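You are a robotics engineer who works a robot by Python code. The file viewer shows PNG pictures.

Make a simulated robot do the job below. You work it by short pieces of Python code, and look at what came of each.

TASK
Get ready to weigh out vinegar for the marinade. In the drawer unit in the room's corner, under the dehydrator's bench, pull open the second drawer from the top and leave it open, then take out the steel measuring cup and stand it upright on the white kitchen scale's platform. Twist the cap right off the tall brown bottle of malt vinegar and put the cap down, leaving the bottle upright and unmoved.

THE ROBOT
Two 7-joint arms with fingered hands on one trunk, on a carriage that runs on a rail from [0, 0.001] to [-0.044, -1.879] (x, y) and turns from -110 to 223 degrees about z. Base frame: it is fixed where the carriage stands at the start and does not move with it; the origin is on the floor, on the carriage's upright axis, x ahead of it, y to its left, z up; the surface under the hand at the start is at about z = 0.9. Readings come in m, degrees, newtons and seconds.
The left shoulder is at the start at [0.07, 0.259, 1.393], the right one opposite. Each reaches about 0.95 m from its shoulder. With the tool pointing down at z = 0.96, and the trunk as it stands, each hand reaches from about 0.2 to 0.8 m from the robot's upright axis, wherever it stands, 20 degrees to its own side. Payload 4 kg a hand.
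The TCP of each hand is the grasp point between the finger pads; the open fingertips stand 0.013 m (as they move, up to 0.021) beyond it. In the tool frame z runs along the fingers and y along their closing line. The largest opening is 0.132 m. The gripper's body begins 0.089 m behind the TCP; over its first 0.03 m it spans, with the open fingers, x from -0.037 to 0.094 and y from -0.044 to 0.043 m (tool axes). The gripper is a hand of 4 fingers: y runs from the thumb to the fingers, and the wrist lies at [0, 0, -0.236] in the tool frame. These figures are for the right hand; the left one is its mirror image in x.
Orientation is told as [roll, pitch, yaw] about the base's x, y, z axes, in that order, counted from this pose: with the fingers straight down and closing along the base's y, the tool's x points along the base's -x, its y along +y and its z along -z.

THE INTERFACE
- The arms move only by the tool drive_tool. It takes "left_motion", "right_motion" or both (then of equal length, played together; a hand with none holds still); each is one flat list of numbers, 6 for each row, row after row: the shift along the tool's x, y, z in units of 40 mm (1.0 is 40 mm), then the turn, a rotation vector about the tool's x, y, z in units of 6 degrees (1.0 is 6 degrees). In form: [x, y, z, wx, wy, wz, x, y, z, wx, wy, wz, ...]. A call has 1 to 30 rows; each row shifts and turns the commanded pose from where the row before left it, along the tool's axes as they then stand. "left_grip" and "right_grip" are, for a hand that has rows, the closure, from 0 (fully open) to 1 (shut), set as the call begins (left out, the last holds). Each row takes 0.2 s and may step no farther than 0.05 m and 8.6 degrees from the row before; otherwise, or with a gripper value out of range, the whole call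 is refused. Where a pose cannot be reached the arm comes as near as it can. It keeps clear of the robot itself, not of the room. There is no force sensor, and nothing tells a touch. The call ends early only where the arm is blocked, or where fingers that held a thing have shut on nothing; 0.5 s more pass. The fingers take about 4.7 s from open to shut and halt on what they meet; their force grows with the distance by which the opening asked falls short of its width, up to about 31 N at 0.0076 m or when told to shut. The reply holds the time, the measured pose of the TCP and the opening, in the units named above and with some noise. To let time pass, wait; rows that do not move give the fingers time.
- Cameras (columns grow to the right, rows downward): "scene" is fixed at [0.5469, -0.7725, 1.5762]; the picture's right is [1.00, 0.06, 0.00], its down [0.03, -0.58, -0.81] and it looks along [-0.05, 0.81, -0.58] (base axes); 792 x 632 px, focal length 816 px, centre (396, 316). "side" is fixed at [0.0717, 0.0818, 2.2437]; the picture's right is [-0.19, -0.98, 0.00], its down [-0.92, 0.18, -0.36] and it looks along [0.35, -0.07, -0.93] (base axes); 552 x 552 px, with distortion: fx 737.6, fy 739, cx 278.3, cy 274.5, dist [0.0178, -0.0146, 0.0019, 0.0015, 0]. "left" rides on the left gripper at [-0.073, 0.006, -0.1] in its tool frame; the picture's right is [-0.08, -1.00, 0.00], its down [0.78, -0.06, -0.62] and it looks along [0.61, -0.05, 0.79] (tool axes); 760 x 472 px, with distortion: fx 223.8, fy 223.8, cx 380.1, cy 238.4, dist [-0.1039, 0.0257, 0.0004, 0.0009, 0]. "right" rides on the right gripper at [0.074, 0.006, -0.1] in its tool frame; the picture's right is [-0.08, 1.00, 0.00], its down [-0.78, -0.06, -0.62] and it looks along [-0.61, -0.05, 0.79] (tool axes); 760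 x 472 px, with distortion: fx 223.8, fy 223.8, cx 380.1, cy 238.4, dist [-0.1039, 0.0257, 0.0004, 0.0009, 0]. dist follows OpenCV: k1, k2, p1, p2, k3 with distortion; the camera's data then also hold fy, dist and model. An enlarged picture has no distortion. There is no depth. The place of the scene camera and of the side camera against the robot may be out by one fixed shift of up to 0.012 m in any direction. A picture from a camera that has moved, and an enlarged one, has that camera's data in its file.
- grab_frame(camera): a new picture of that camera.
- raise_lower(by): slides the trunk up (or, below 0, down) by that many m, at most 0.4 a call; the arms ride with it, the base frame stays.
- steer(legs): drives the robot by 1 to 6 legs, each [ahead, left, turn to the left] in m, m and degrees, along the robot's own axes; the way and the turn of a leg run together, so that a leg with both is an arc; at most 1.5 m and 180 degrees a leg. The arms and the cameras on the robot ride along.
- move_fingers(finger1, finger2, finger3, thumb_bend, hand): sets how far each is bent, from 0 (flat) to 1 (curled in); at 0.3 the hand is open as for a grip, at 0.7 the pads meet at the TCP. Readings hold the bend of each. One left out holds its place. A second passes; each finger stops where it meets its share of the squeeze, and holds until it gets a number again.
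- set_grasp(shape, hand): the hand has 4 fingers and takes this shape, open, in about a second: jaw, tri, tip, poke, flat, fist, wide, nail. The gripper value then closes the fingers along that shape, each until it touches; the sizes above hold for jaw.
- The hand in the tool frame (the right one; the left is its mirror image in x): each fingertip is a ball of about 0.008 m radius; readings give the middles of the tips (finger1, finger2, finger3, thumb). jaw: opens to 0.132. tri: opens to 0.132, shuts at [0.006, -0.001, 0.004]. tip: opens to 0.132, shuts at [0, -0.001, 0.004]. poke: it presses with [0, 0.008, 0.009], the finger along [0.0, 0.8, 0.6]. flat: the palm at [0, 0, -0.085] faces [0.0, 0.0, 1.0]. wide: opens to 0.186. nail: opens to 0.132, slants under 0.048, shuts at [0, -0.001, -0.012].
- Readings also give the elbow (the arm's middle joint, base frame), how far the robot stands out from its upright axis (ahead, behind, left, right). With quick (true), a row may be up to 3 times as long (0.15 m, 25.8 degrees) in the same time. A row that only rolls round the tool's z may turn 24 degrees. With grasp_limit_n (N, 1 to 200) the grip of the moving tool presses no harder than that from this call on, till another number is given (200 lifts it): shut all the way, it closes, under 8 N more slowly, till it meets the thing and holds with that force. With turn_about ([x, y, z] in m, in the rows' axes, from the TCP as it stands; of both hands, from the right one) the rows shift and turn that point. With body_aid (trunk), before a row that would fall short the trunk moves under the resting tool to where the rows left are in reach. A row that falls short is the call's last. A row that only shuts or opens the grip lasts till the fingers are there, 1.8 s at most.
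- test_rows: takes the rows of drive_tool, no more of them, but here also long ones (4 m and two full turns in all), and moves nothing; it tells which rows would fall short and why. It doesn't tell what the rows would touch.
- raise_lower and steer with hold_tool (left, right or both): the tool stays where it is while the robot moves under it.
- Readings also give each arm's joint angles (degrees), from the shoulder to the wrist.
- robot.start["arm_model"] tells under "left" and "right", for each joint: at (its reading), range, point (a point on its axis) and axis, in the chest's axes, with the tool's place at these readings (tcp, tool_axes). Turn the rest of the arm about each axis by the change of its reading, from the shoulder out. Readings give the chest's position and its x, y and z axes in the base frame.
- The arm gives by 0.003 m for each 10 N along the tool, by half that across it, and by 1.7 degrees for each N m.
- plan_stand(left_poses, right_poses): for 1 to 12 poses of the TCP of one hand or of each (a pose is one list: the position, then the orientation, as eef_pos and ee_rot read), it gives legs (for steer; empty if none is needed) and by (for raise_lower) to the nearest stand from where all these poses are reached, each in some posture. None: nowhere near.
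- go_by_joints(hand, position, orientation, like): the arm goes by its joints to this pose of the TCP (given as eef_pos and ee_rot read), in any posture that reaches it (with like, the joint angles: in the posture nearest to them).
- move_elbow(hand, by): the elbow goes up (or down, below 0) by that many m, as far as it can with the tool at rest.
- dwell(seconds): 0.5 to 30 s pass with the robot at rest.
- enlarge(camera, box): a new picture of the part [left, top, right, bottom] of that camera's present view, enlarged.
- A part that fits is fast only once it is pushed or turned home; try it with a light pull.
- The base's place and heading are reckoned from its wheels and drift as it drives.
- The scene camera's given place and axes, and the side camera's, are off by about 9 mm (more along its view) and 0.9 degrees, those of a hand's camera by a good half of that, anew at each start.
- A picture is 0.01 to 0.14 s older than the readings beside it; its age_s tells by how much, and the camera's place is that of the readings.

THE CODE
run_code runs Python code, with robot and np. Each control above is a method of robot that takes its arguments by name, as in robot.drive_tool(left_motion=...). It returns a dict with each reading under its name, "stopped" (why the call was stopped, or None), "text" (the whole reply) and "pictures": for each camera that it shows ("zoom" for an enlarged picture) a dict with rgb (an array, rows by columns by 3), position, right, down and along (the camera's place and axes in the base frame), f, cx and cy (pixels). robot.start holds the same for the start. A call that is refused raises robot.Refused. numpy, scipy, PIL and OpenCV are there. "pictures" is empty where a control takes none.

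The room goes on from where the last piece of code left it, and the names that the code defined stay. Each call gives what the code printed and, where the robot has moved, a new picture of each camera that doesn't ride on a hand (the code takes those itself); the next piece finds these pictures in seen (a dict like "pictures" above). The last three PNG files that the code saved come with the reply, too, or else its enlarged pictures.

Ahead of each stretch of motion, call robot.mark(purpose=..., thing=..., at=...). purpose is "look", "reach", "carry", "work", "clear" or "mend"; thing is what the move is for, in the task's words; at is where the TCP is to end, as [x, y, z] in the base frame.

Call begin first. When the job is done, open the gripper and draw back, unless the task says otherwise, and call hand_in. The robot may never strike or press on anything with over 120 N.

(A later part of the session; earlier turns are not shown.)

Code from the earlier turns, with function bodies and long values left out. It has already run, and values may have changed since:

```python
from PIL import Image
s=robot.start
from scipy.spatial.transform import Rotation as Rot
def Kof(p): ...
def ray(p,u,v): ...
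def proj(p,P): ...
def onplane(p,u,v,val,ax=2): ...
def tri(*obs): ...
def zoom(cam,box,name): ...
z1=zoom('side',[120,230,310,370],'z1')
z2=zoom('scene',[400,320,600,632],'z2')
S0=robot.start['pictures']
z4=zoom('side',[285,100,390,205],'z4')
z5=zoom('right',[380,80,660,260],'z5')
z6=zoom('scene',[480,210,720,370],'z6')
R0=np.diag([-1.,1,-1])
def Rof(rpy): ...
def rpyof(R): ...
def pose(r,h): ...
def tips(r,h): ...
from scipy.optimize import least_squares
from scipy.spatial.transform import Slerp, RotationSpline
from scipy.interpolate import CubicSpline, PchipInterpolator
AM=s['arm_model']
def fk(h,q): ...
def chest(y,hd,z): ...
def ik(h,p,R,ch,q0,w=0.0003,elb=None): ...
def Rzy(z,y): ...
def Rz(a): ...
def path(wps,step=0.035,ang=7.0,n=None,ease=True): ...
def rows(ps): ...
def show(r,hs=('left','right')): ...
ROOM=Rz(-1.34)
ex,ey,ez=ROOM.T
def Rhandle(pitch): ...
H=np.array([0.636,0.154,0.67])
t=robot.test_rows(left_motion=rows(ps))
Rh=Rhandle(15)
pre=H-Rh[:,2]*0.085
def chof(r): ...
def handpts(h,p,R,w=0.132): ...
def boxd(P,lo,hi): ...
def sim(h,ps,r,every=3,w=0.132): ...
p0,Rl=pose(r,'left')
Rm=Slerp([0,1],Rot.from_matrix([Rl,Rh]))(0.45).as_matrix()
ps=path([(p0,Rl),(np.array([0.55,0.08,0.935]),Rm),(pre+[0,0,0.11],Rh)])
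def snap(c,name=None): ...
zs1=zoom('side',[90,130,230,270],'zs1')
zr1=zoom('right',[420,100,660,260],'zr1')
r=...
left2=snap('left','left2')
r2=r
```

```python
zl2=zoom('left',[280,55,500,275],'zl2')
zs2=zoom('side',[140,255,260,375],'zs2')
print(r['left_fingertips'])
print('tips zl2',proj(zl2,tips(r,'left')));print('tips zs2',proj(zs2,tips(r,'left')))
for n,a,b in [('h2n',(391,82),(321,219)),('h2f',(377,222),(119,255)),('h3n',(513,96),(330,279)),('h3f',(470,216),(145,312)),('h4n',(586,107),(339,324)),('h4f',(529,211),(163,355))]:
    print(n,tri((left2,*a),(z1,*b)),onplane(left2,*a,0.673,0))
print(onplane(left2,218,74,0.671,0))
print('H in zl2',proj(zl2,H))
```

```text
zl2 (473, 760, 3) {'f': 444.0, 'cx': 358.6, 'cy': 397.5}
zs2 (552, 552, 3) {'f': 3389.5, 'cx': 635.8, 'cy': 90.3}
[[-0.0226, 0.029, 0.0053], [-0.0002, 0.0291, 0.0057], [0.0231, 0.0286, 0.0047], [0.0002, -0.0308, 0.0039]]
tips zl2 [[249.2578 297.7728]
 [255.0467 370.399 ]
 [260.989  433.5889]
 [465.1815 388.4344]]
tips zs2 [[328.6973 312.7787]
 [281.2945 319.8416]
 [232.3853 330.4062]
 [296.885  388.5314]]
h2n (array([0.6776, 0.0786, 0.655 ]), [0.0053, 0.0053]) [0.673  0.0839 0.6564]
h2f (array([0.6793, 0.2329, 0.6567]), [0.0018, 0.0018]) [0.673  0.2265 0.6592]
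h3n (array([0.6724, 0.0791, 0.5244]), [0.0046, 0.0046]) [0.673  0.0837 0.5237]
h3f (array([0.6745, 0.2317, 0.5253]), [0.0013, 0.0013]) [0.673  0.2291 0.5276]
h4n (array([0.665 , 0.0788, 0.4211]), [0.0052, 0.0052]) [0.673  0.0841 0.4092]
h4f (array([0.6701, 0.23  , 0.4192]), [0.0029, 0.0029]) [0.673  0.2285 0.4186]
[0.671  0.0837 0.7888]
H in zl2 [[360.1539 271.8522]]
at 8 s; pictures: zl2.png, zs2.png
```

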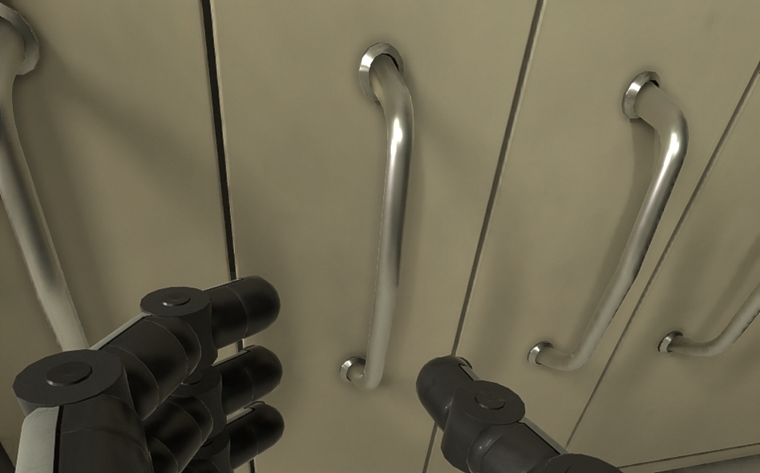

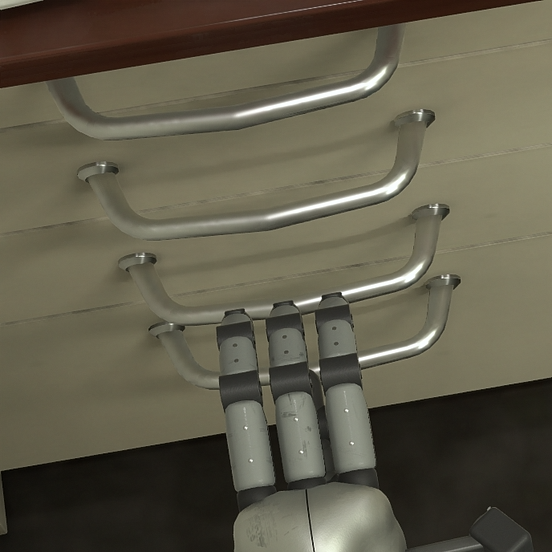

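```python
CAMS=['scene','side','left','right']
CAL={c:np.zeros(6) for c in CAMS}
def corr(p,c,cal=None):
    d=(CAL if cal is None else cal)[c]; M=np.stack([p['right'],p['down'],p['along']],1)
    M2=M@Rot.from_rotvec(d[3:]).as_matrix(); q=dict(p)
    q['position']=np.array(p['position'])+M@d[:3]; q['right'],q['down'],q['along']=M2.T
    return q
OBS=[('T','scene',z6,201,402,2),('T','side',zs1,401,403,2),('T','right',z5,480,178,1.5),('T','left',left0,563,105,1.5),
('cap','scene',z6,615,429,3),('cap','side',z4,302,96,3),('cap','right',z5,161,425,2),
('dA','scene',z6,150,291,2),('dA','side',zs1,239,463,2),('dA','right',z5,597,148,1.5),('dA','left',left0,446,115,1.5),
('dB','scene',z6,204,292,2),('dB','side',zs1,231,420,2),('dB','right',z5,581,180,1.5),('dB','left',left0,452,77,1.5),
('dC','scene',z6,222,371,2),('dC','side',zs1,348,395,2),('dC','right',z5,505,188,1.5),('dC','left',left0,536,85,1.5),
('dD','scene',z6,165,369,2),('dD','side',zs1,357,437,2),('dD','right',z5,518,158,1.5),('dD','left',left0,524,121,1.5),
('spot','scene',z6,337,273,3),('spot','side',zs1,174,321,2),('spot','right',z5,566,250,2),
('h2n','side',zs2,414,117,3),('h2n','left',zl2,380,72,4),('h2f','side',zs2,98,170,3),('h2f','left',zl2,353,371,3),
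('h3n','side',zs2,430,211,3),('h3n','left',zl2,641,96,4),('h3n','scene',z2,408,452,2),('h3n','right',z5,238,98,1.5),('h3n','right',zr1,366,41,2),
('h3f','side',zs2,138,261,3),('h3f','left',zl2,541,354,3),('h3f','scene',z2,404,302,2),('h3f','right',z5,353,92,1.5),('h3f','right',zr1,497,34,2),
('h4n','side',zs2,442,281,3),('h4n','left',left2,586,107,1.5),('h4n','scene',z2,394,546,2),('h4n','right',z5,212,87,1.5),('h4n','right',zr1,313,30,2),
('h4f','side',zs2,167,329,3),('h4f','left',zl2,670,343,3),('h4f','scene',z2,392,397,2),('h4f','right',zr1,429,24,2),
('h2m','side',zs2,267,222,3),('h2m','left',zl2,386,285,6),('h2m','scene',z2,371,250,6),
]
KN=[(tips(s,'left')[3],'scene',z6,27,203,7),(tips(s,'right')[3],'scene',z6,258,290,15),
(tips(s,'right')[0],'side',z4,478,270,10),(tips(s,'right')[1],'side',z4,458,202,10),(tips(s,'right')[2],'side',z4,438,135,10),
(tips(r2,'left')[0],'side',zs2,332,308,6),(tips(r2,'left')[1],'side',zs2,284,315,6),(tips(r2,'left')[2],'side',zs2,236,324,6)]
def BA():
    names=sorted({o[0] for o in OBS})
    X0=np.array([tri(*[(o[2],o[3],o[4]) for o in OBS if o[0]==n])[0] for n in names])
    def unpack(x): return {c:x[6*i:6*i+6] for i,c in enumerate(CAMS)},dict(zip(names,x[24:].reshape(-1,3)))
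    def f(x):
        cal,X=unpack(x); e=[]
        for n,c,p,u,v,sg in OBS: e+=list((proj(corr(p,c,cal),X[n])[0]-[u,v])/sg)
        for P,c,p,u,v,sg in KN: e+=list((proj(corr(p,c,cal),P)[0]-[u,v])/sg)
        for c in CAMS:
            k=1 if c in('scene','side') else 0.5
            e+=list(cal[c][:3]/(np.array([.007,.007,.01])*k))+list(cal[c][3:]/np.radians(0.7*k))
        for hh in('h2','h3','h4'):
            e.append((X[hh+'n'][2]-X[hh+'f'][2])/.0005); e.append((X[hh+'n']-X[hh+'f'])@ex/.001)
        for hh in('h3','h4'):
            for k in 'nf': e+=list((X[hh+k]-X['h2'+k])[:2]/.0007)
        m=X['h2m']-(X['h2n']+X['h2f'])/2; e+=[m[2]/.0005,m@ey/.001]
        for k in('dB','dC','dD','spot'): e.append((X[k][2]-X['dA'][2])/.0005)
        return np.array(e)
    o=least_squares(f,np.r_[np.zeros(24),X0.ravel()],loss='soft_l1',x_scale=0.01)
    cal,X=unpack(o.x); CAL.update(cal); e=f(o.x)
    print('rms',np.sqrt(np.mean(e**2)),[(OBS[i][0],OBS[i][1],e[2*i:2*i+2].round(1)) for i in range(len(OBS)) if np.abs(e[2*i:2*i+2]).max()>1.8])
    print('known',e[2*len(OBS):2*len(OBS)+2*len(KN)].round(1))
    for c in CAMS: print(c,cal[c][:3],np.degrees(cal[c][3:]))
    for n in names: print(n,X[n])
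    return X
X=BA()
```

```text
rms 0.362444066282409 []
known [ 0.2  0.  -0.2 -0.5 -0.  -0.3  0.1 -0.2  0.5  0.   0.2  0.5  0.4  0.5  0.3  0.7]
scene [-0.0057 -0.0026 -0.0052] [-0.6686  0.1033 -0.8496]
side [ 0.0004  0.0016 -0.0101] [ 0.0468 -0.0619  0.017 ]
left [ 0.0019  0.0006 -0.0125] [0.0544 0.1415 0.1082]
right [ 0.0001 -0.0001  0.0028] [ 0.3146  0.449  -0.0461]
T [0.6904 0.1348 0.9221]
cap [ 0.7542 -0.1679  1.139 ]
dA [0.6743 0.2186 0.9208]
dB [0.6982 0.2197 0.9208]
dC [0.7006 0.1602 0.9208]
dD [0.677  0.1591 0.9208]
h2f [0.6818 0.2371 0.653 ]
h2m [0.6381 0.158  0.653 ]
h2n [0.6781 0.0769 0.653 ]
h3f [0.6818 0.2371 0.5093]
h3n [0.6781 0.0769 0.5093]
h4f [0.6818 0.2371 0.3855]
h4n [0.678  0.0769 0.3855]
spot [0.7587 0.2406 0.9208]
at 8 s; pictures: none, as the robot has not moved
```

```python
H=X['h2m'].copy(); G=H+Rh[:,2]*0.009
fl=lambda v:[float(x) for x in v]
robot.mark(purpose='reach',thing='second drawer from the top (handle)',at=fl(G))
ps=path([pose(r,'left'),(G-Rh[:,2]*0.04,Rh),(G,Rh)],step=0.02)
pull=path([(G,Rh),(G-ex*0.34,Rh)],step=0.025)
sim('left',ps+pull[1:],r,w=0.04)
t=robot.test_rows(left_motion=rows(ps+pull[1:])); print(t['text'])
if 'every row' in t['text']:
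    r=robot.drive_tool(left_motion=rows(ps)); show(r,['left'])
    if r['stopped'] is None:
        r=robot.drive_tool(left_motion=[0]*6,left_grip=1.0); show(r,['left']); print(r['left_fingertips'])
    left3=snap('left','left3')
```

```text
0 [0.552  0.1539 0.6935] [   8.   44.  -54.   61. -104.  -37.  165.] elb [0.1226 0.2504 1.0026] err 0.0000 bench 0.049
3 [0.5875 0.158  0.6701] [ 23.  41. -77.  48. -95. -43. 172.] elb [0.1863 0.2306 1.007 ] err 0.0003 bench 0.013
6 [0.639  0.1582 0.6522] [ 29.  34. -83.  37. -90. -40. 172.] elb [0.2258 0.1934 1.0003] err 0.0085 bench 0.000
9 [0.6195 0.1585 0.6507] [ 27.  36. -83.  39. -90. -42. 172.] elb [0.215  0.2021 1.0001] err 0.0065 bench 0.000
12 [0.5482 0.1601 0.6507] [ 22.  41. -84.  48. -90. -49. 172.] elb [0.177  0.2329 1.0049] err 0.0008 bench 0.052
15 [0.4768 0.1618 0.6507] [ 15.  46. -84.  56. -89. -56. 169.] elb [0.1382 0.2568 1.012 ] err 0.0000 bench 0.124
18 [0.4055 0.1635 0.6507] [  8.  49. -85.  62. -89. -63. 166.] elb [0.104  0.2719 1.0189] err 0.0000 bench 0.195
21 [0.3342 0.1651 0.6507] [  2.  51. -86.  64. -89. -70. 166.] elb [0.0732 0.2796 1.0238] err 0.0000 bench 0.266
23 [0.3069 0.1658 0.6507] [ -1.  51. -86.  65. -89. -73. 166.] elb [0.062  0.2808 1.0249] err 0.0000 bench 0.294
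left hand would fall short: row 4, 5, 6, 7 (row 4: joint 7 at its end (1 is at the shoulder); short by 0.015 m and 0.0 degrees; another posture of the arm reaches the last pose; with body_aid the robot looks for a place from which the rows are in reach)
left fingertips at the last pose, as now bent (base frame): [[0.32, 0.142, 0.677], [0.32, 0.165, 0.677], [0.321, 0.188, 0.677], [0.304, 0.166, 0.619]]
at 8 s; pictures: scene, side
```

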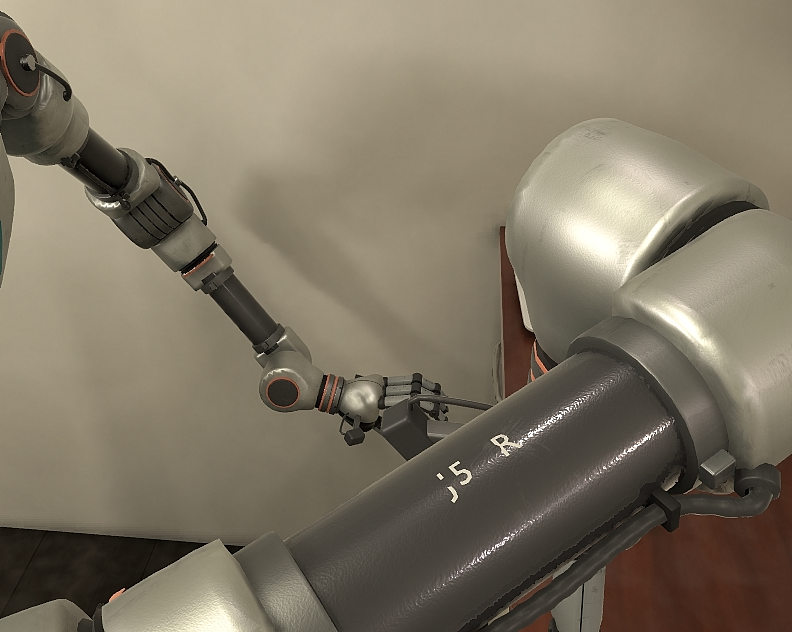

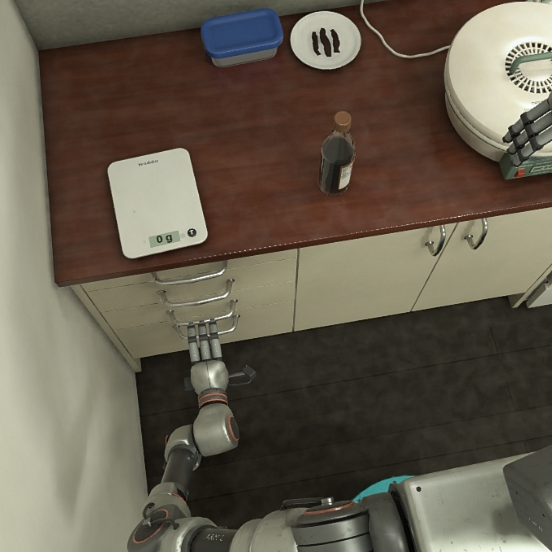

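```python
for pitch in(20,25,28):
    Rh=Rhandle(pitch); G=H+Rh[:,2]*0.009
    ps=path([pose(r,'left'),(G-Rh[:,2]*0.04,Rh),(G,Rh)],step=0.02)
    pull=path([(G,Rh),(G-ex*0.34,Rh)],step=0.025)
    print(pitch,robot.test_rows(left_motion=rows(ps+pull[1:]))['text'][:150])
    for dz in(0,-0.025):
        q=r['left_joint angles']; c,Rc=chof(r); Q=[];E=[]
        for p,R in ps+pull[1:]:
            q,e,pts=ik('left',p,R,(c+[0,0,dz],Rc),q); Q.append(q);E.append(pts[3,1])
        print('  ',dz,'max j7',np.max(Q,0)[6].round(1),'min j4',np.min(Q,0)[3].round(1),'elbow y',max(E))
rr=snap('right','right2')
```

```text
20 left hand would fall short: row 5, 6, 7 (row 5: joint 7 at its end (1 is at the shoulder); short by 0.015 m and 0.0 degrees; another posture of the ar
   0 max j7 172.0 min j4 37.7 elbow y 0.29330856968589936
   -0.025 max j7 172.0 min j4 43.2 elbow y 0.30832761174781653
25 left hand would fall short: row 6, 7 (row 6: joint 7 at its end (1 is at the shoulder); short by 0.007 m and 0.0 degrees; another posture of the arm r
   0 max j7 172.0 min j4 40.0 elbow y 0.3040342938734497
   -0.025 max j7 171.0 min j4 46.8 elbow y 0.30631075177638367
28 left hand would fall short: row 7 (row 7: joint 7 at its end (1 is at the shoulder); short by 0.006 m and 0.0 degrees; another posture of the arm reac
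   0 max j7 172.0 min j4 41.2 elbow y 0.3096649704757879
   -0.025 max j7 165.9 min j4 48.7 elbow y 0.3113654775759386
at 8 s; pictures: scene, side, right2.png
```

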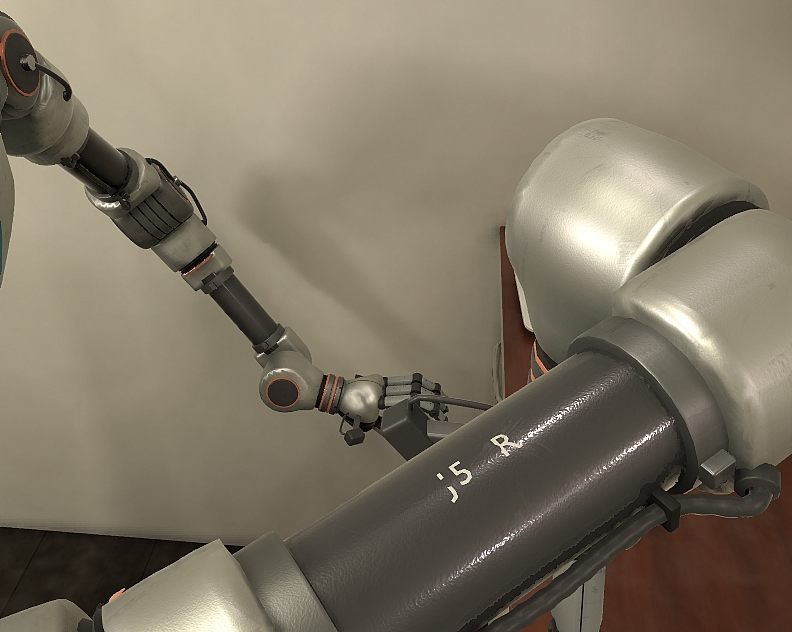

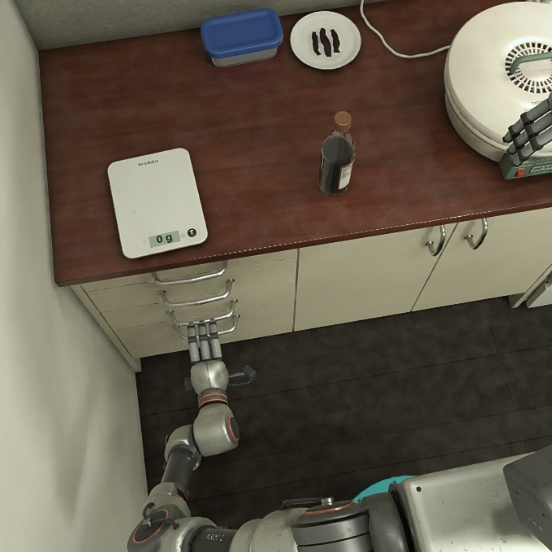

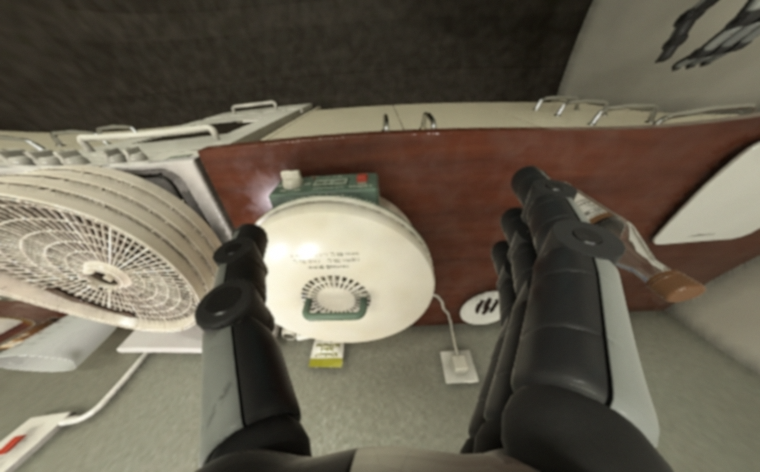

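```python
sd=corr(S0['side'],'side'); sc=corr(S0['scene'],'scene')
print('wall at bench',onplane(sd,55,284,0.9),onplane(sd,40,50,0.9),onplane(sc,502,227,0.9),onplane(sc,790,242,0.9),'floor',onplane(sc,70,533,0),onplane(sc,470,564,0),onplane(sd,147,490,0))
Rh=Rhandle(27); G=H+Rh[:,2]*0.009
robot.mark(purpose='reach',thing='second drawer from the top (handle)',at=fl(G))
r=robot.raise_lower(by=-0.03); show(r,['left'])
ps=path([pose(r,'left'),(G-ex*0.035+ez*0.011,Rh),(G,Rh)],step=0.02)
pull=path([(G,Rh),(G-ex*0.34,Rh)],step=0.025)
t=robot.test_rows(left_motion=rows(ps+pull[1:])); print(t['text'])
if 'every row' in t['text']:
    r=robot.drive_tool(left_motion=rows(ps)); show(r,['left'])
    if r['stopped'] is None:
        r=robot.drive_tool(left_motion=[0]*6,left_grip=1.0); show(r,['left']); print(r['left_fingertips'])
    left3=snap('left','left3'); r3=r
    zs3=zoom('side',[140,255,260,375],'zs3')
```

```text
wall at bench [0.6438 0.4145 0.9   ] [1.2059 0.3986 0.9   ] [0.65  0.412 0.9  ] [1.1168 0.4041 0.9   ] floor [-0.296   0.4339 -0.    ] [0.6571 0.4161 0.    ] [0.3298 0.4261 0.    ]
t 8.9 stopped None base [-0.0078, -0.2482, 0.1] chest [-0.0067, -0.2496, 1.253] out [0.71, 0.219, 0.58, 1.842]
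left [0.5527, 0.1529, 0.6617] [75.1, 0.0, -91.3] w 0.0418 bend [0.57, 0.57, 0.57, 0.57] 
   q [8.3, 43.8, -54.6, 60.6, -103.6, -36.6, 164.4] elbow [0.124, 0.2505, 0.9721]
every row is in reach
left fingertips at the last pose, as now bent (base frame): [[0.324, 0.143, 0.674], [0.324, 0.166, 0.674], [0.325, 0.189, 0.674], [0.296, 0.167, 0.621]]
t 10.8 stopped None base [-0.0078, -0.2482, 0.1] chest [-0.0058, -0.2508, 1.2533] out [0.711, 0.219, 0.558, 1.842]
left [0.6473, 0.1584, 0.6502] [63.0, 0.1, -91.3] w 0.0418 bend [0.57, 0.57, 0.57, 0.57] 
   q [22.7, 39.5, -57.6, 49.9, -101.1, -16.5, 164.9] elbow [0.1957, 0.2274, 0.9778]
t 12.9 stopped None base [-0.0078, -0.2482, 0.1] chest [-0.0041, -0.2491, 1.2528] out [0.712, 0.219, 0.558, 1.842]
left [0.6479, 0.1588, 0.6463] [62.7, 0.2, -91.3] w 0.0004 bend [0.72, 0.72, 0.71, 0.72] 
   q [23.0, 39.3, -58.0, 49.3, -101.4, -16.4, 165.4] elbow [0.2002, 0.2269, 0.9797]
[[-0.0235, 0.0047, 0.0036], [-0.0009, 0.0035, 0.0035], [0.0237, 0.0056, 0.004], [0.0004, -0.0057, 0.0008]]
zs3 (552, 552, 3) {'f': 3389.5, 'cx': 635.8, 'cy': 90.3}
at 13 s; pictures: scene, side, left3.png, zs3.png
```

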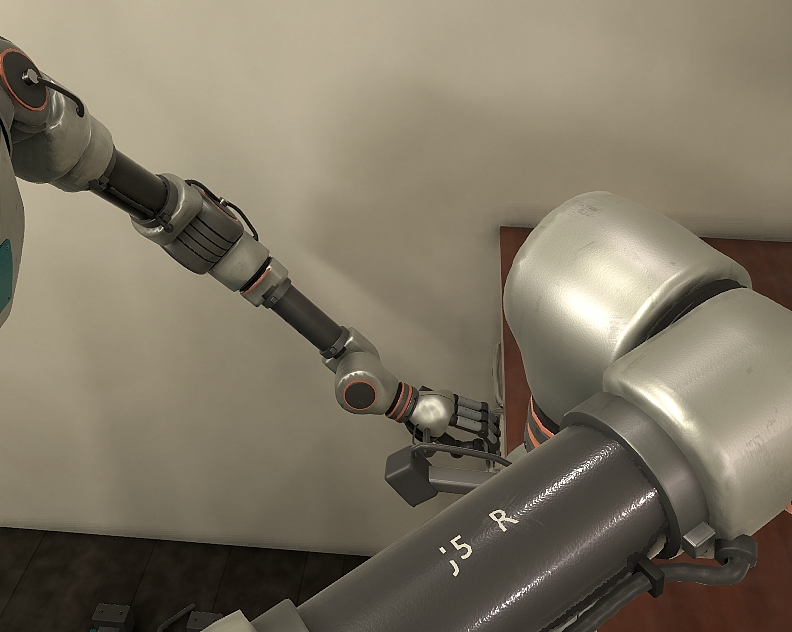

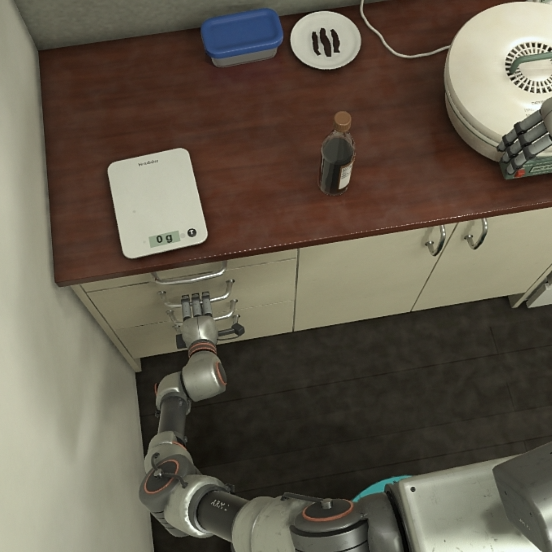

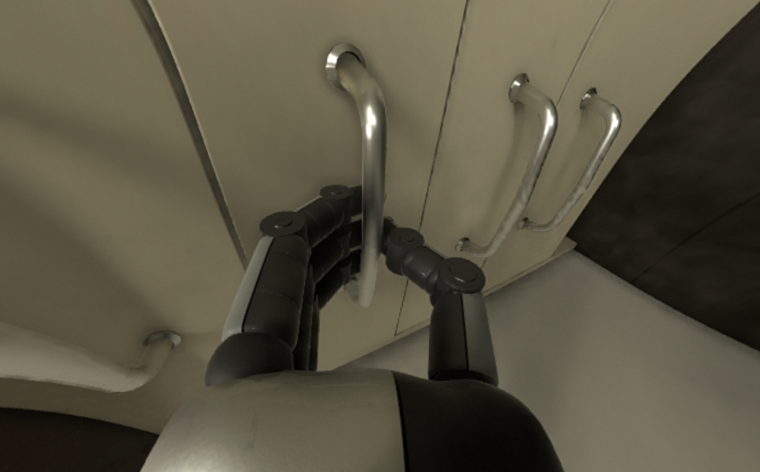

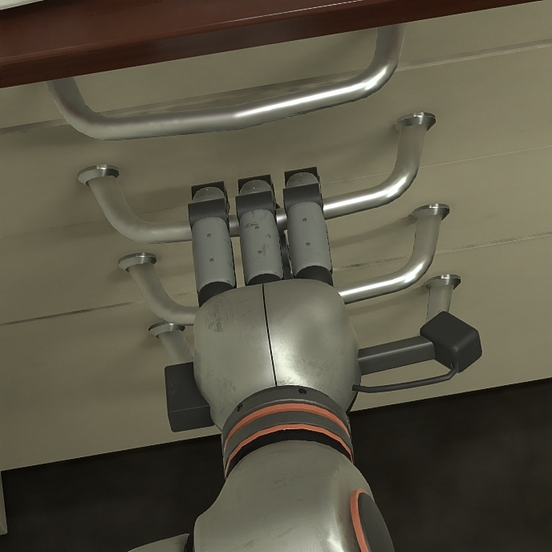

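```python
robot.mark(purpose='work',thing='second drawer from the top: pull open',at=fl(G-ex*0.23))
pull=path([(G,Rh),(G-ex*0.23-ez*0.002,Rh)],step=0.018)
r=robot.drive_tool(left_motion=rows(pull)); show(r,['left']); print(r['left_fingertips'])
left4=snap('left','left4'); r4=r
zs4=zoom('side',[80,220,330,470],'zs4')
```

```text
t 16.5 stopped None base [-0.0078, -0.2481, 0.1] chest [-0.0061, -0.2497, 1.2516] out [0.712, 0.218, 0.624, 1.842]
left [0.4181, 0.1626, 0.644] [62.8, 0.3, -91.4] w 0.0001 bend [0.75, 0.7, 0.75, 0.74] 
   q [-10.3, 53.0, -50.2, 78.4, -90.6, -35.6, 150.8] elbow [0.0405, 0.2946, 1.0124]
[[-0.023, -0.0017, 0.002], [-0.0005, 0.0086, 0.0051], [0.0234, -0.0026, 0.0008], [0.0003, -0.0031, 0.0011]]
zs4 (552, 552, 3) {'f': 1628.2, 'cx': 437.8, 'cy': 121.2}
at 17 s; pictures: scene, side, left4.png, zs4.png
```

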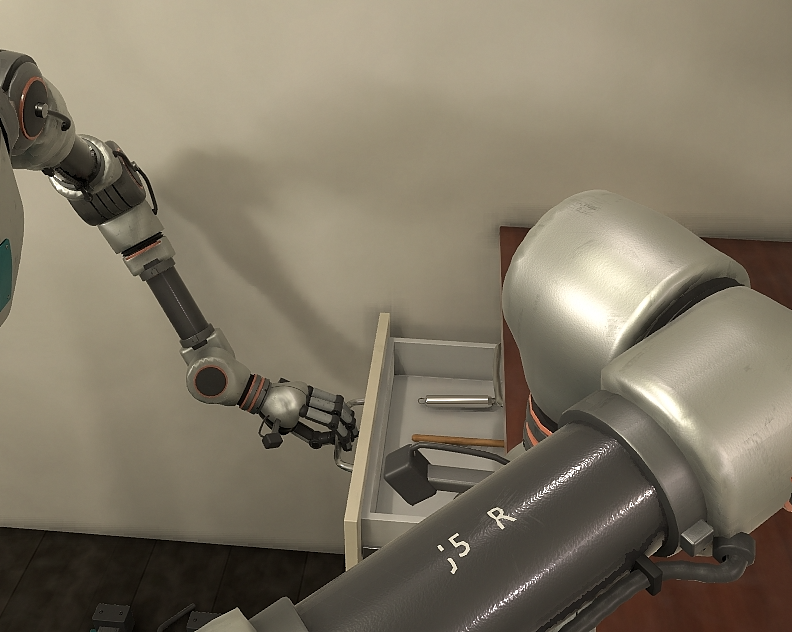

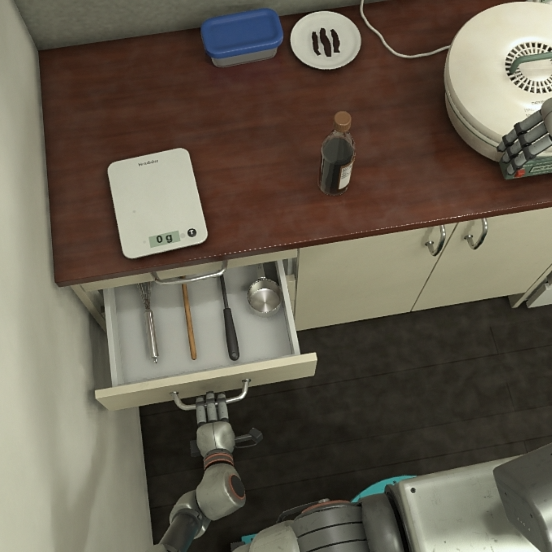

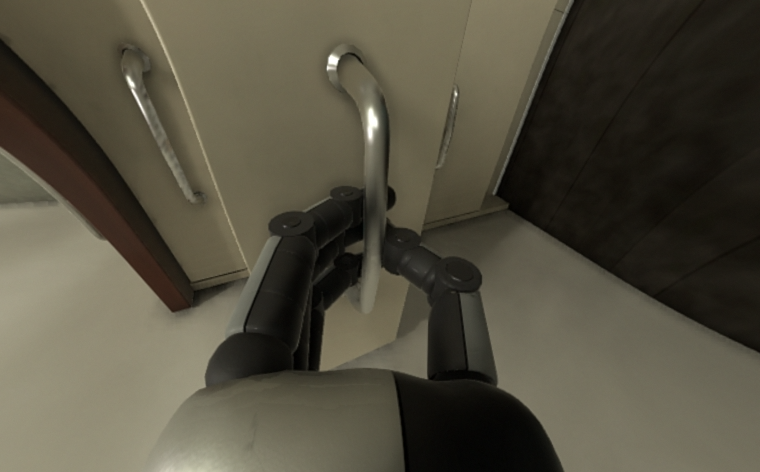

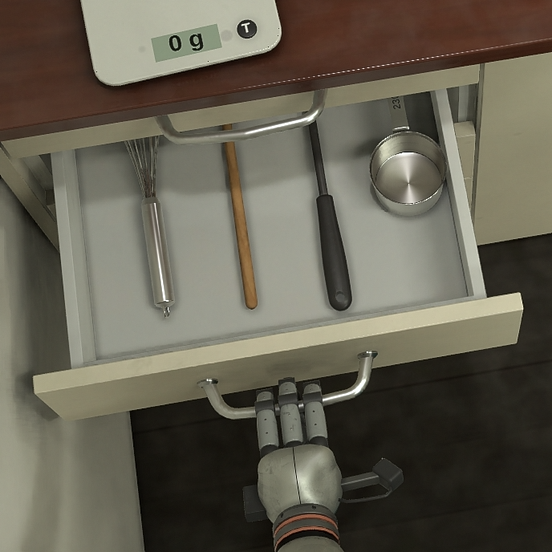

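```python
zs5=zoom('side',[220,245,320,345],'zs5')
zr5=zoom('right',[470,20,680,150],'zr5')
zc5=zoom('scene',[330,300,530,580],'zc5')
c4=corr(zs4,'side')
print('mounts',onplane(c4,368,354,0.653),onplane(c4,207,382,0.653))
print('cup',onplane(c4,408,166,0.65),onplane(c4,409,183,0.6))
```

```text
zs5 (552, 552, 3) {'f': 4068.5, 'cx': 321.8, 'cy': 163.3}
zr5 (473, 760, 3) {'f': 693.1, 'cx': -278.3, 'cy': 755.1}
zc5 (632, 792, 3) {'f': 1840.8, 'cx': 319.3, 'cy': 36.1}
mounts [0.4405 0.081  0.653 ] [0.4439 0.2426 0.653 ]
cup [0.6291 0.0042 0.65  ] [0.6275 0.0043 0.6   ]
at 17 s; pictures: zs5.png, zr5.png, zc5.png
```

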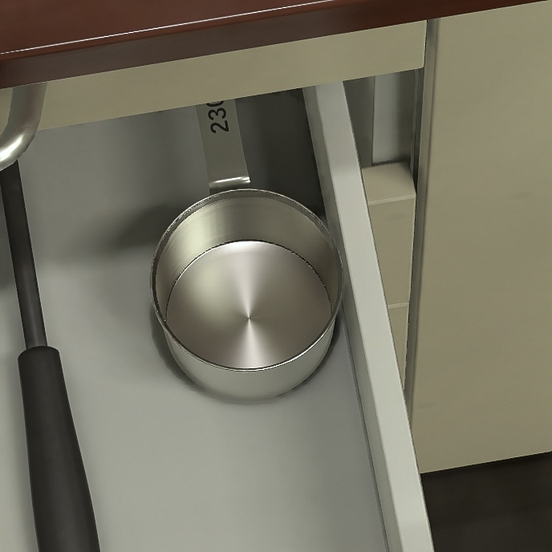

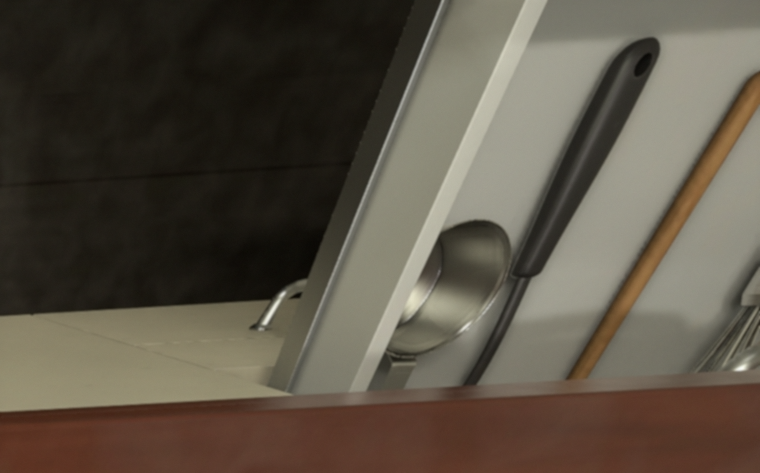

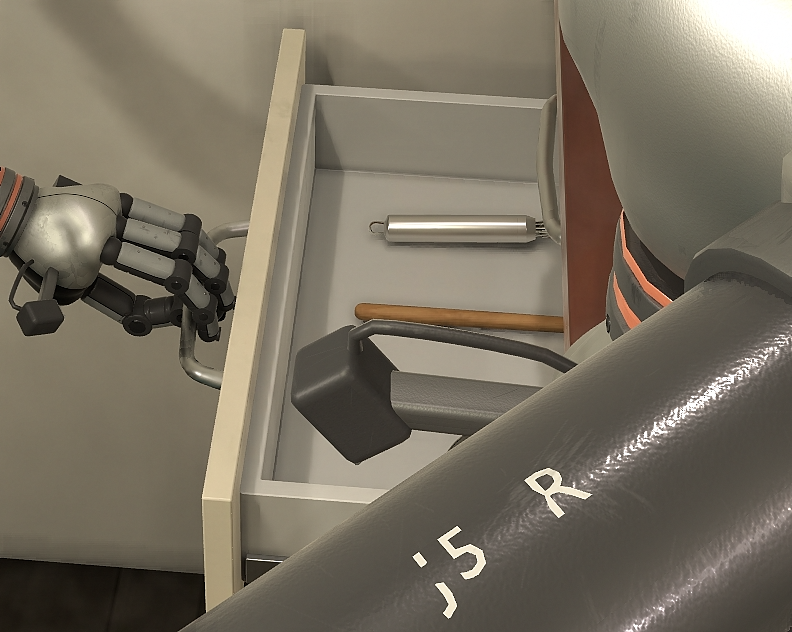

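```python
OBS+=[('h2n_o','side',zs4,368,354,1.5),('h2n_o','left',left4,345,66,2),('h3n','left',left3,518,88,1.5),('h3f','left',left3,461,245,1.5),('h4n','left',left3,588,98,1.5),('h4f','left',left3,522,223,1.5),
('ch','side',zs5,229,181,3),('ch','right',zr5,402,358,3),('hole','side',zs4,341,299,1.5),('hole','right',zr5,643,64,2),
('spoon','side',zs4,252,306,2),('spoon','scene',zc5,359,311,2.5),('bc','side',zs4,473,296,1.5),('bc','scene',zc5,259,480,2),
('fc','side',zs4,521,292,1.5),('fc','scene',zc5,231,500,2),('fc2','side',zs4,34,376,1.5),('fc2','scene',zc5,305,30,2)]
X=BA()
a=corr(zs5,'side'); b=corr(zc5,'scene'); zc=X['ch'][2]
def circ(p,uvs,z):
    P=np.array([onplane(p,u,v,z)[:2] for u,v in uvs]); A=np.c_[2*P,np.ones(len(P))]; k=np.linalg.lstsq(A,(P**2).sum(1),rcond=None)[0]
    return k[:2],np.sqrt(k[2]+k[:2]@k[:2])
rim=[(151,280),(247,188),(343,277),(247,370),(179,215),(313,345),(180,345),(316,214)]
for z in(zc,zc-0.004): print('rim',z,circ(a,rim,z))
for z in(0.58,0.59,0.60,0.61): print('bottom centre',onplane(a,249,318,z))
print('wall top inner',onplane(a,315,87,X['bc'][2]),onplane(a,407,550,X['bc'][2]))
tf=onplane(b,315,93,X['bc'][2]); print('far top',tf,'floor',onplane(b,314,169,tf[1],1))
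```

```text
rms 0.39351695596280556 [('ch', 'right', array([0.2, 1.8]))]
known [ 0.2 -0.1 -0.1 -0.4 -0.1 -0.2  0.  -0.1  0.5  0.1  0.1  0.8  0.3  0.8  0.1  1. ]
scene [-0.0068 -0.003  -0.0065] [-0.7226  0.1616 -0.9506]
side [ 0.0014  0.0016 -0.0079] [ 0.0693 -0.0904  0.0205]
left [ 0.0032  0.0004 -0.0123] [0.0681 0.1053 0.0676]
right [-0.     -0.0002  0.0025] [ 0.2017  0.4302 -0.0973]
T [0.6907 0.1341 0.9223]
bc [ 0.4688 -0.0315  0.692 ]
cap [ 0.7542 -0.1681  1.1393]
ch [0.6653 0.0043 0.6676]
dA [0.6746 0.2178 0.9211]
dB [0.6984 0.2189 0.9211]
dC [0.7008 0.1595 0.9211]
dD [0.6773 0.1583 0.9211]
fc [ 0.456  -0.0751  0.7246]
fc2 [0.4662 0.3952 0.7227]
h2f [0.6832 0.2369 0.6516]
h2m [0.6393 0.1577 0.6516]
h2n [0.6795 0.0765 0.6516]
h2n_o [0.4412 0.0799 0.654 ]
h3f [0.6831 0.2369 0.5084]
h3n [0.6795 0.0765 0.5084]
h4f [0.6832 0.2369 0.3841]
h4n [0.6794 0.0764 0.3841]
hole [0.5095 0.0977 0.6317]
spoon [0.5214 0.1884 0.6223]
spot [0.7589 0.2399 0.9211]
rim 0.6675634822687004 (array([0.6225, 0.005 ]), np.float64(0.039784886369813525))
rim 0.6635634822687004 (array([0.6239, 0.0048]), np.float64(0.03988542251219301))
bottom centre [0.635  0.0035 0.58  ]
bottom centre [0.6316 0.0039 0.59  ]
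bottom centre [0.6283 0.0044 0.6   ]
bottom centre [0.6249 0.0049 0.61  ]
wall top inner [ 0.6908 -0.0371  0.692 ] [ 0.4895 -0.0344  0.692 ]
far top [0.4772 0.3544 0.692 ] floor [0.4775 0.3544 0.614 ]
at 17 s; pictures: none, as the robot has not moved
```

```python
robot.mark(purpose='work',thing='second drawer from the top: pull open',at=fl(G-ex*0.31))
pull=path([(G-ex*0.23,Rh),(G-ex*0.31,Rh)],step=0.013)
r=robot.drive_tool(left_motion=rows(pull)); show(r,['left']); print(r['left_fingertips'])
r6=r
zs6=zoom('side',[220,260,330,370],'zs6')
zr6=zoom('right',[470,0,680,130],'zr6')
zc6=zoom('scene',[290,420,500,590],'zc6')
```

```text
t 18.5 stopped None base [-0.0078, -0.2482, 0.1] chest [-0.0061, -0.2497, 1.2517] out [0.712, 0.218, 0.634, 1.842]
left [0.3387, 0.1649, 0.6443] [63.0, 0.3, -91.5] w 0.0001 bend [0.75, 0.7, 0.75, 0.74] 
   q [-19.1, 55.9, -51.3, 82.1, -93.2, -44.1, 153.2] elbow [0.0062, 0.306, 1.0288]
[[-0.023, -0.0017, 0.002], [-0.0005, 0.0091, 0.0057], [0.0234, -0.0026, 0.0008], [0.0, -0.002, 0.0011]]
zs6 (552, 552, 3) {'f': 3699.4, 'cx': 292.6, 'cy': 73.4}
zr6 (473, 760, 3) {'f': 693.1, 'cx': -278.3, 'cy': 822.2}
zc6 (632, 792, 3) {'f': 3031.9, 'cx': 399.7, 'cy': -386.6}
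at 18 s; pictures: scene, side, zs6.png, zr6.png, zc6.png
```

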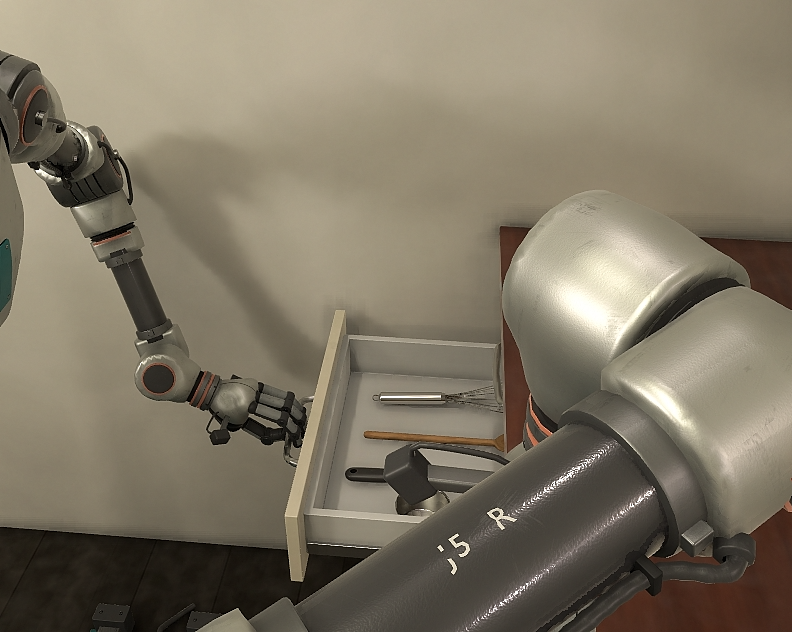

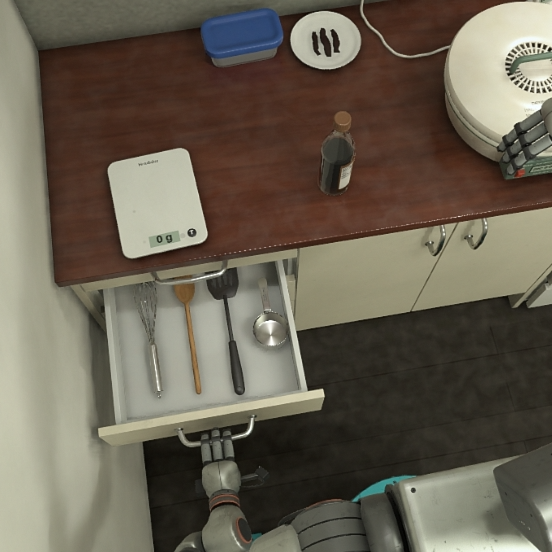

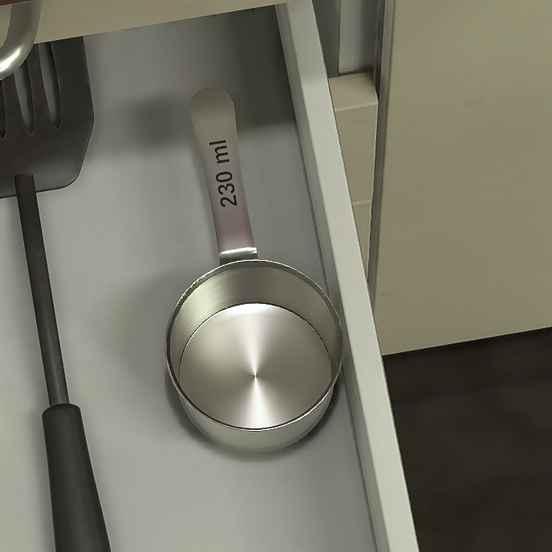

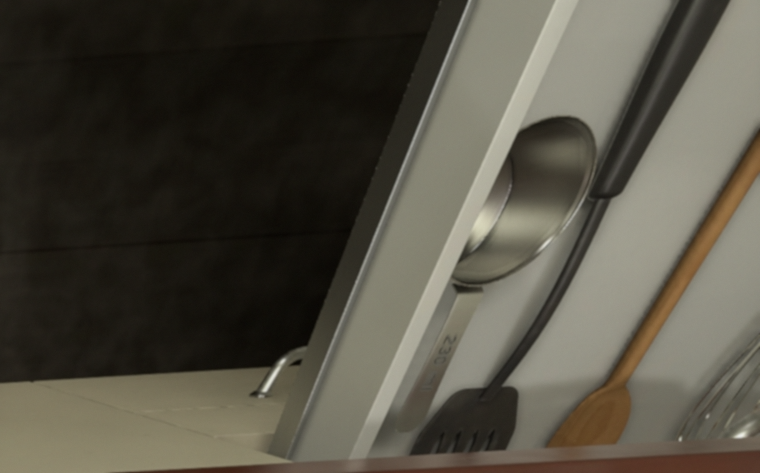

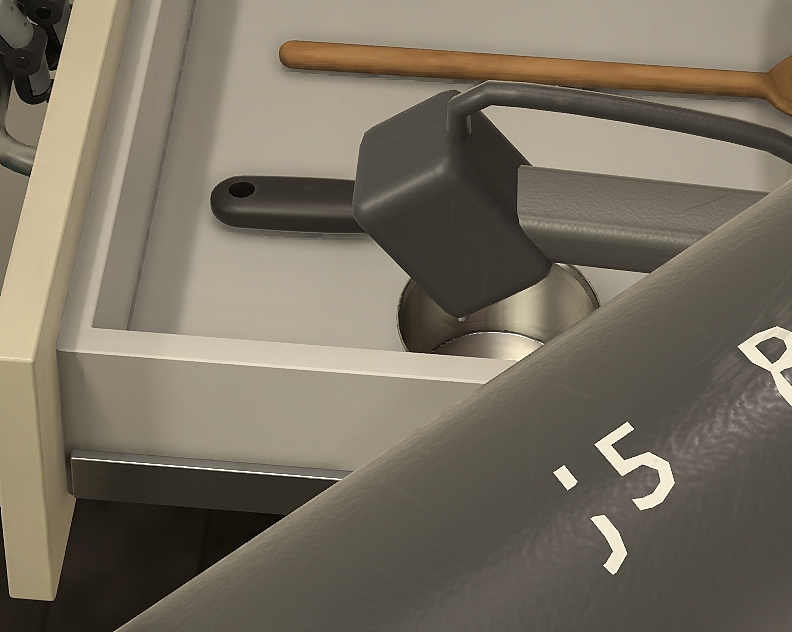

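```python
def fitcirc(obs,x0):
    def f(x):
        return np.array([np.linalg.norm(onplane(corr(p,c),u,v,x[2])[:2]-x[:2])-x[3] for c,p,uv in obs for u,v in uv])
    o=least_squares(f,x0); return o.x,np.abs(o.fun).max()
rimobs=[('side',zs6,[(166,347),(254,259),(343,343),(254,431),(192,285),(316,283),(316,405),(192,407)]),
('right',zr6,[(566,116),(596,160),(586,200),(550,243),(478,284),(530,126)]),
('scene',zc6,[(397,320),(412,279),(598,300),(572,265),(405,349)])]
cupc,e=fitcirc(rimobs,[0.54,0,0.667,0.04]); print(cupc,e)
print('handle tip',tri((corr(zs6,'side'),211,88),(corr(zr6,'right'),405,432)))
print('handle root',tri((corr(zs6,'side'),238,252),(corr(zr6,'right'),468,290)))
print('spatula neck',tri((corr(zs6,'side'),61,410),(corr(zr6,'right'),603,194)))
zz=corr(zs1,'side'); scs=[onplane(zz,*uv,0.921) for uv in[(225,95),(100,325),(305,473),(428,260)]]; print('scale edges',np.array(scs))
def Rcup(az,tilt):
    y=np.array([np.cos(np.radians(az)),np.sin(np.radians(az)),0]); f=np.array([y[1],-y[0],0])
    return Rzy(-ez*np.cos(np.radians(tilt))+f*np.sin(np.radians(tilt)),y)
def slerp(A,B,t): return Slerp([0,1],Rot.from_matrix([A,B]))(t).as_matrix()
for az,tilt in[(85,18),(85,22),(75,22)]:
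    Rc=Rcup(az,tilt); GC=cupc[:3]+Rc[:,1]*0.0395-ez*0.016
    p0,Rl=pose(r,'left')
    ps=path([(p0,Rl),(p0-Rl[:,2]*0.04,Rl),(np.array([0.31,0.15,0.745]),slerp(Rl,Rc,0.15)),(np.array([0.42,0.10,0.80]),slerp(Rl,Rc,0.62)),(GC+[-0.012,0,0.085],Rc)])
    Rp=Rz(12)@Rc; PC=np.array([0.785,0.193,0.921+0.054])+Rp[:,1]*0.0395-ez*0.016
    ps2=path([ps[-1],(GC,Rc)])[1:]+path([(GC,Rc),(GC+[-0.01,0.008,0.05],Rc),(GC+[-0.07,0.03,0.16],Rc),(GC+[-0.06,0.07,0.33],Rc),(np.array([0.62,0.17,1.03]),Rp),(PC+[0,0,0.04],Rp),(PC,Rp)])[1:]
    print(az,tilt,len(ps),len(ps2)); sim('left',ps+ps2,r,every=5,w=0.035)
    al=(ps+ps2); al=al[::2]+([al[-1]] if len(al)%2==0 else [])
    print(robot.test_rows(left_motion=rows(al))['text'][:300])
```

```text
[0.5416 0.007  0.6706 0.0394] 0.0020931907579695153
handle tip (array([0.6653, 0.0032, 0.6714]), [0.0002, 0.0002])
handle root (array([0.5848, 0.0053, 0.6672]), [0.0018, 0.0018])
spatula neck (array([0.54  , 0.0969, 0.6293]), [0.0007, 0.0007])
scale edges [[0.884  0.1972 0.921 ]
 [0.7639 0.277  0.921 ]
 [0.6629 0.1866 0.921 ]
 [0.7678 0.1081 0.921 ]]
85 18 19 28
0 [0.3387 0.1649 0.6443] [-19.  56. -51.  82. -93. -44. 153.] elb [0.0077 0.3067 1.0292] err 0.0000 bench 0.257
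5 [0.3111 0.1485 0.7481] [-32.  68. -48. 112. -66. -53. 139.] elb [-0.0014  0.3488  1.1044] err 0.0000 bench 0.278
10 [0.3886 0.113  0.7964] [-16.  63. -46. 132. -18. -66. 124.] elb [0.0335 0.3334 1.0641] err 0.0000 bench 0.190
15 [0.4863 0.0687 0.7755] [  7.  45. -41. 122.  17. -80. 125.] elb [0.1195 0.2604 0.9781] err 0.0000 bench 0.087
20 [0.5372 0.0464 0.71  ] [ 13.  35. -41. 103.  24. -76. 127.] elb [0.1607 0.2062 0.9473] err 0.0000 bench 0.026
25 [0.5381 0.0524 0.693 ] [ 13.  34. -41. 100.  24. -73. 126.] elb [0.159  0.2047 0.9459] err 0.0000 bench 0.025
30 [0.4754 0.0823 0.8446] [  8.  48. -30. 130.  34. -91. 133.] elb [0.1282 0.2792 0.9986] err 0.0000 bench 0.105
35 [0.5017 0.128  1.0011] [  25.   54.  -19.  135.   58. -107.  136.] elb [0.1868 0.3069 1.0581] err 0.0000 bench 0.128
40 [0.659  0.1853 1.0286] [  50.   44.  -31.   99.   51. -105.  125.] elb [0.296  0.2562 1.0901] err 0.0000 bench 0.100
45 [0.7802 0.2322 0.9727] [ 65.  31. -41.  54.  47. -86. 106.] elb [0.3729 0.1873 1.1354] err 0.0000 bench 0.044
46 [0.7802 0.2322 0.959 ] [ 64.  31. -42.  54.  47. -84. 106.] elb [0.3716 0.1859 1.13  ] err 0.0000 bench 0.031
every row is in reach
left fingertips at the last pose, as now bent (base frame): [[0.802, 0.235, 0.967], [0.78, 0.243, 0.956], [0.758, 0.23, 0.954], [0.78, 0.232, 0.961]]
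85 22 18 28
0 [0.3387 0.1649 0.6443] [-19.  56. -51.  82. -93. -44. 153.] elb [0.0077 0.3067 1.0292] err 0.0000 bench 0.257
5 [0.3126 0.1469 0.7514] [-32.  69. -48. 113. -66. -53. 140.] elb [-0.0005  0.3496  1.1059] err 0.0000 bench 0.276
10 [0.4002 0.1085 0.7985] [-14.  62. -46. 131. -16. -65. 126.] elb [0.0385 0.3311 1.0594] err 0.0000 bench 0.179
15 [0.506  0.0593 0.7616] [  8.  43. -41. 117.  17. -76. 129.] elb [0.1269 0.2496 0.9702] err 0.0000 bench 0.070
20 [0.5409 0.0464 0.6842] [ 12.  35. -42. 100.  20. -67. 129.] elb [0.1506 0.2051 0.9436] err 0.0000 bench 0.030
25 [0.5263 0.058  0.7246] [ 10.  39. -40. 108.  22. -72. 130.] elb [0.14   0.2294 0.9573] err 0.0000 bench 0.045
30 [0.4763 0.0885 0.8784] [  8.  53. -29. 135.  35. -88. 136.] elb [0.1246 0.2997 1.0213] err 0.0000 bench 0.109
35 [0.5313 0.1396 1.0139] [  29.   56.  -22.  132.   55. -103.  137.] elb [0.1944 0.3127 1.0726] err 0.0000 bench 0.124
40 [0.6909 0.1977 1.0259] [ 52.  44. -34.  94.  49. -98. 123.] elb [0.3017 0.2552 1.0971] err 0.0000 bench 0.096
45 [0.7802 0.2322 0.959 ] [ 61.  34. -41.  61.  46. -82. 109.] elb [0.3563 0.2011 1.1158] err 0.0000 bench 0.029
every row is in reach
left fingertips at the last pose, as now bent (base frame): [[0.802, 0.235, 0.968], [0.781, 0.244, 0.956], [0.759, 0.23, 0.952], [0.78, 0.233, 0.96]]
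75 22 18 28
0 [0.3387 0.1649 0.6443] [-19.  56. -51.  82. -93. -44. 153.] elb [0.0077 0.3067 1.0292] err 0.0000 bench 0.257
5 [0.3114 0.1482 0.7489] [-31.  69. -48. 112. -67. -52. 140.] elb [0.0026 0.3519 1.11  ] err 0.0000 bench 0.278
10 [0.3984 0.1092 0.7982] [-13.  66. -47. 131. -15. -60. 123.] elb [0.045  0.3428 1.0796] err 0.0000 bench 0.180
15 [0.5114 0.0582 0.7611] [ 11.  47. -45. 117.  23. -71. 122.] elb [0.1377 0.2682 0.99  ] err 0.0000 bench 0.063
20 [0.5477 0.0452 0.6842] [ 15.  38. -46.  99.  26. -63. 120.] elb [0.1636 0.2225 0.9594] err 0.0000 bench 0.020
25 [0.533  0.0568 0.7246] [ 13.  43. -44. 108.  28. -67. 122.] elb [0.1528 0.2481 0.976 ] err 0.0000 bench 0.035
30 [0.4831 0.0873 0.8787] [ 12.  59. -34. 134.  42. -81. 129.] elb [0.1325 0.3224 1.0556] err 0.0000 bench 0.097
35 [0.5377 0.1398 1.0145] [ 32.  62. -26. 130.  62. -94. 129.] elb [0.1866 0.3332 1.1059] err 0.0000 bench 0.120
40 [0.6969 0.1994 1.0256] [ 54.  46. -37.  92.  55. -94. 113.] elb [0.2984 0.2674 1.1126] err 0.0000 bench 0.095
45 [0.7871 0.2324 0.959 ] [ 64.  34. -44.  56.  52. -79.  97.] elb [0.3609 0.2034 1.1299] err 0.0000 bench 0.029
every row is in reach
left fingertips at the last pose, as now bent (base frame): [[0.808, 0.231, 0.968], [0.789, 0.243, 0.956], [0.765, 0.233, 0.952], [0.787, 0.232, 0.96]]
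at 18 s; pictures: scene, side
```

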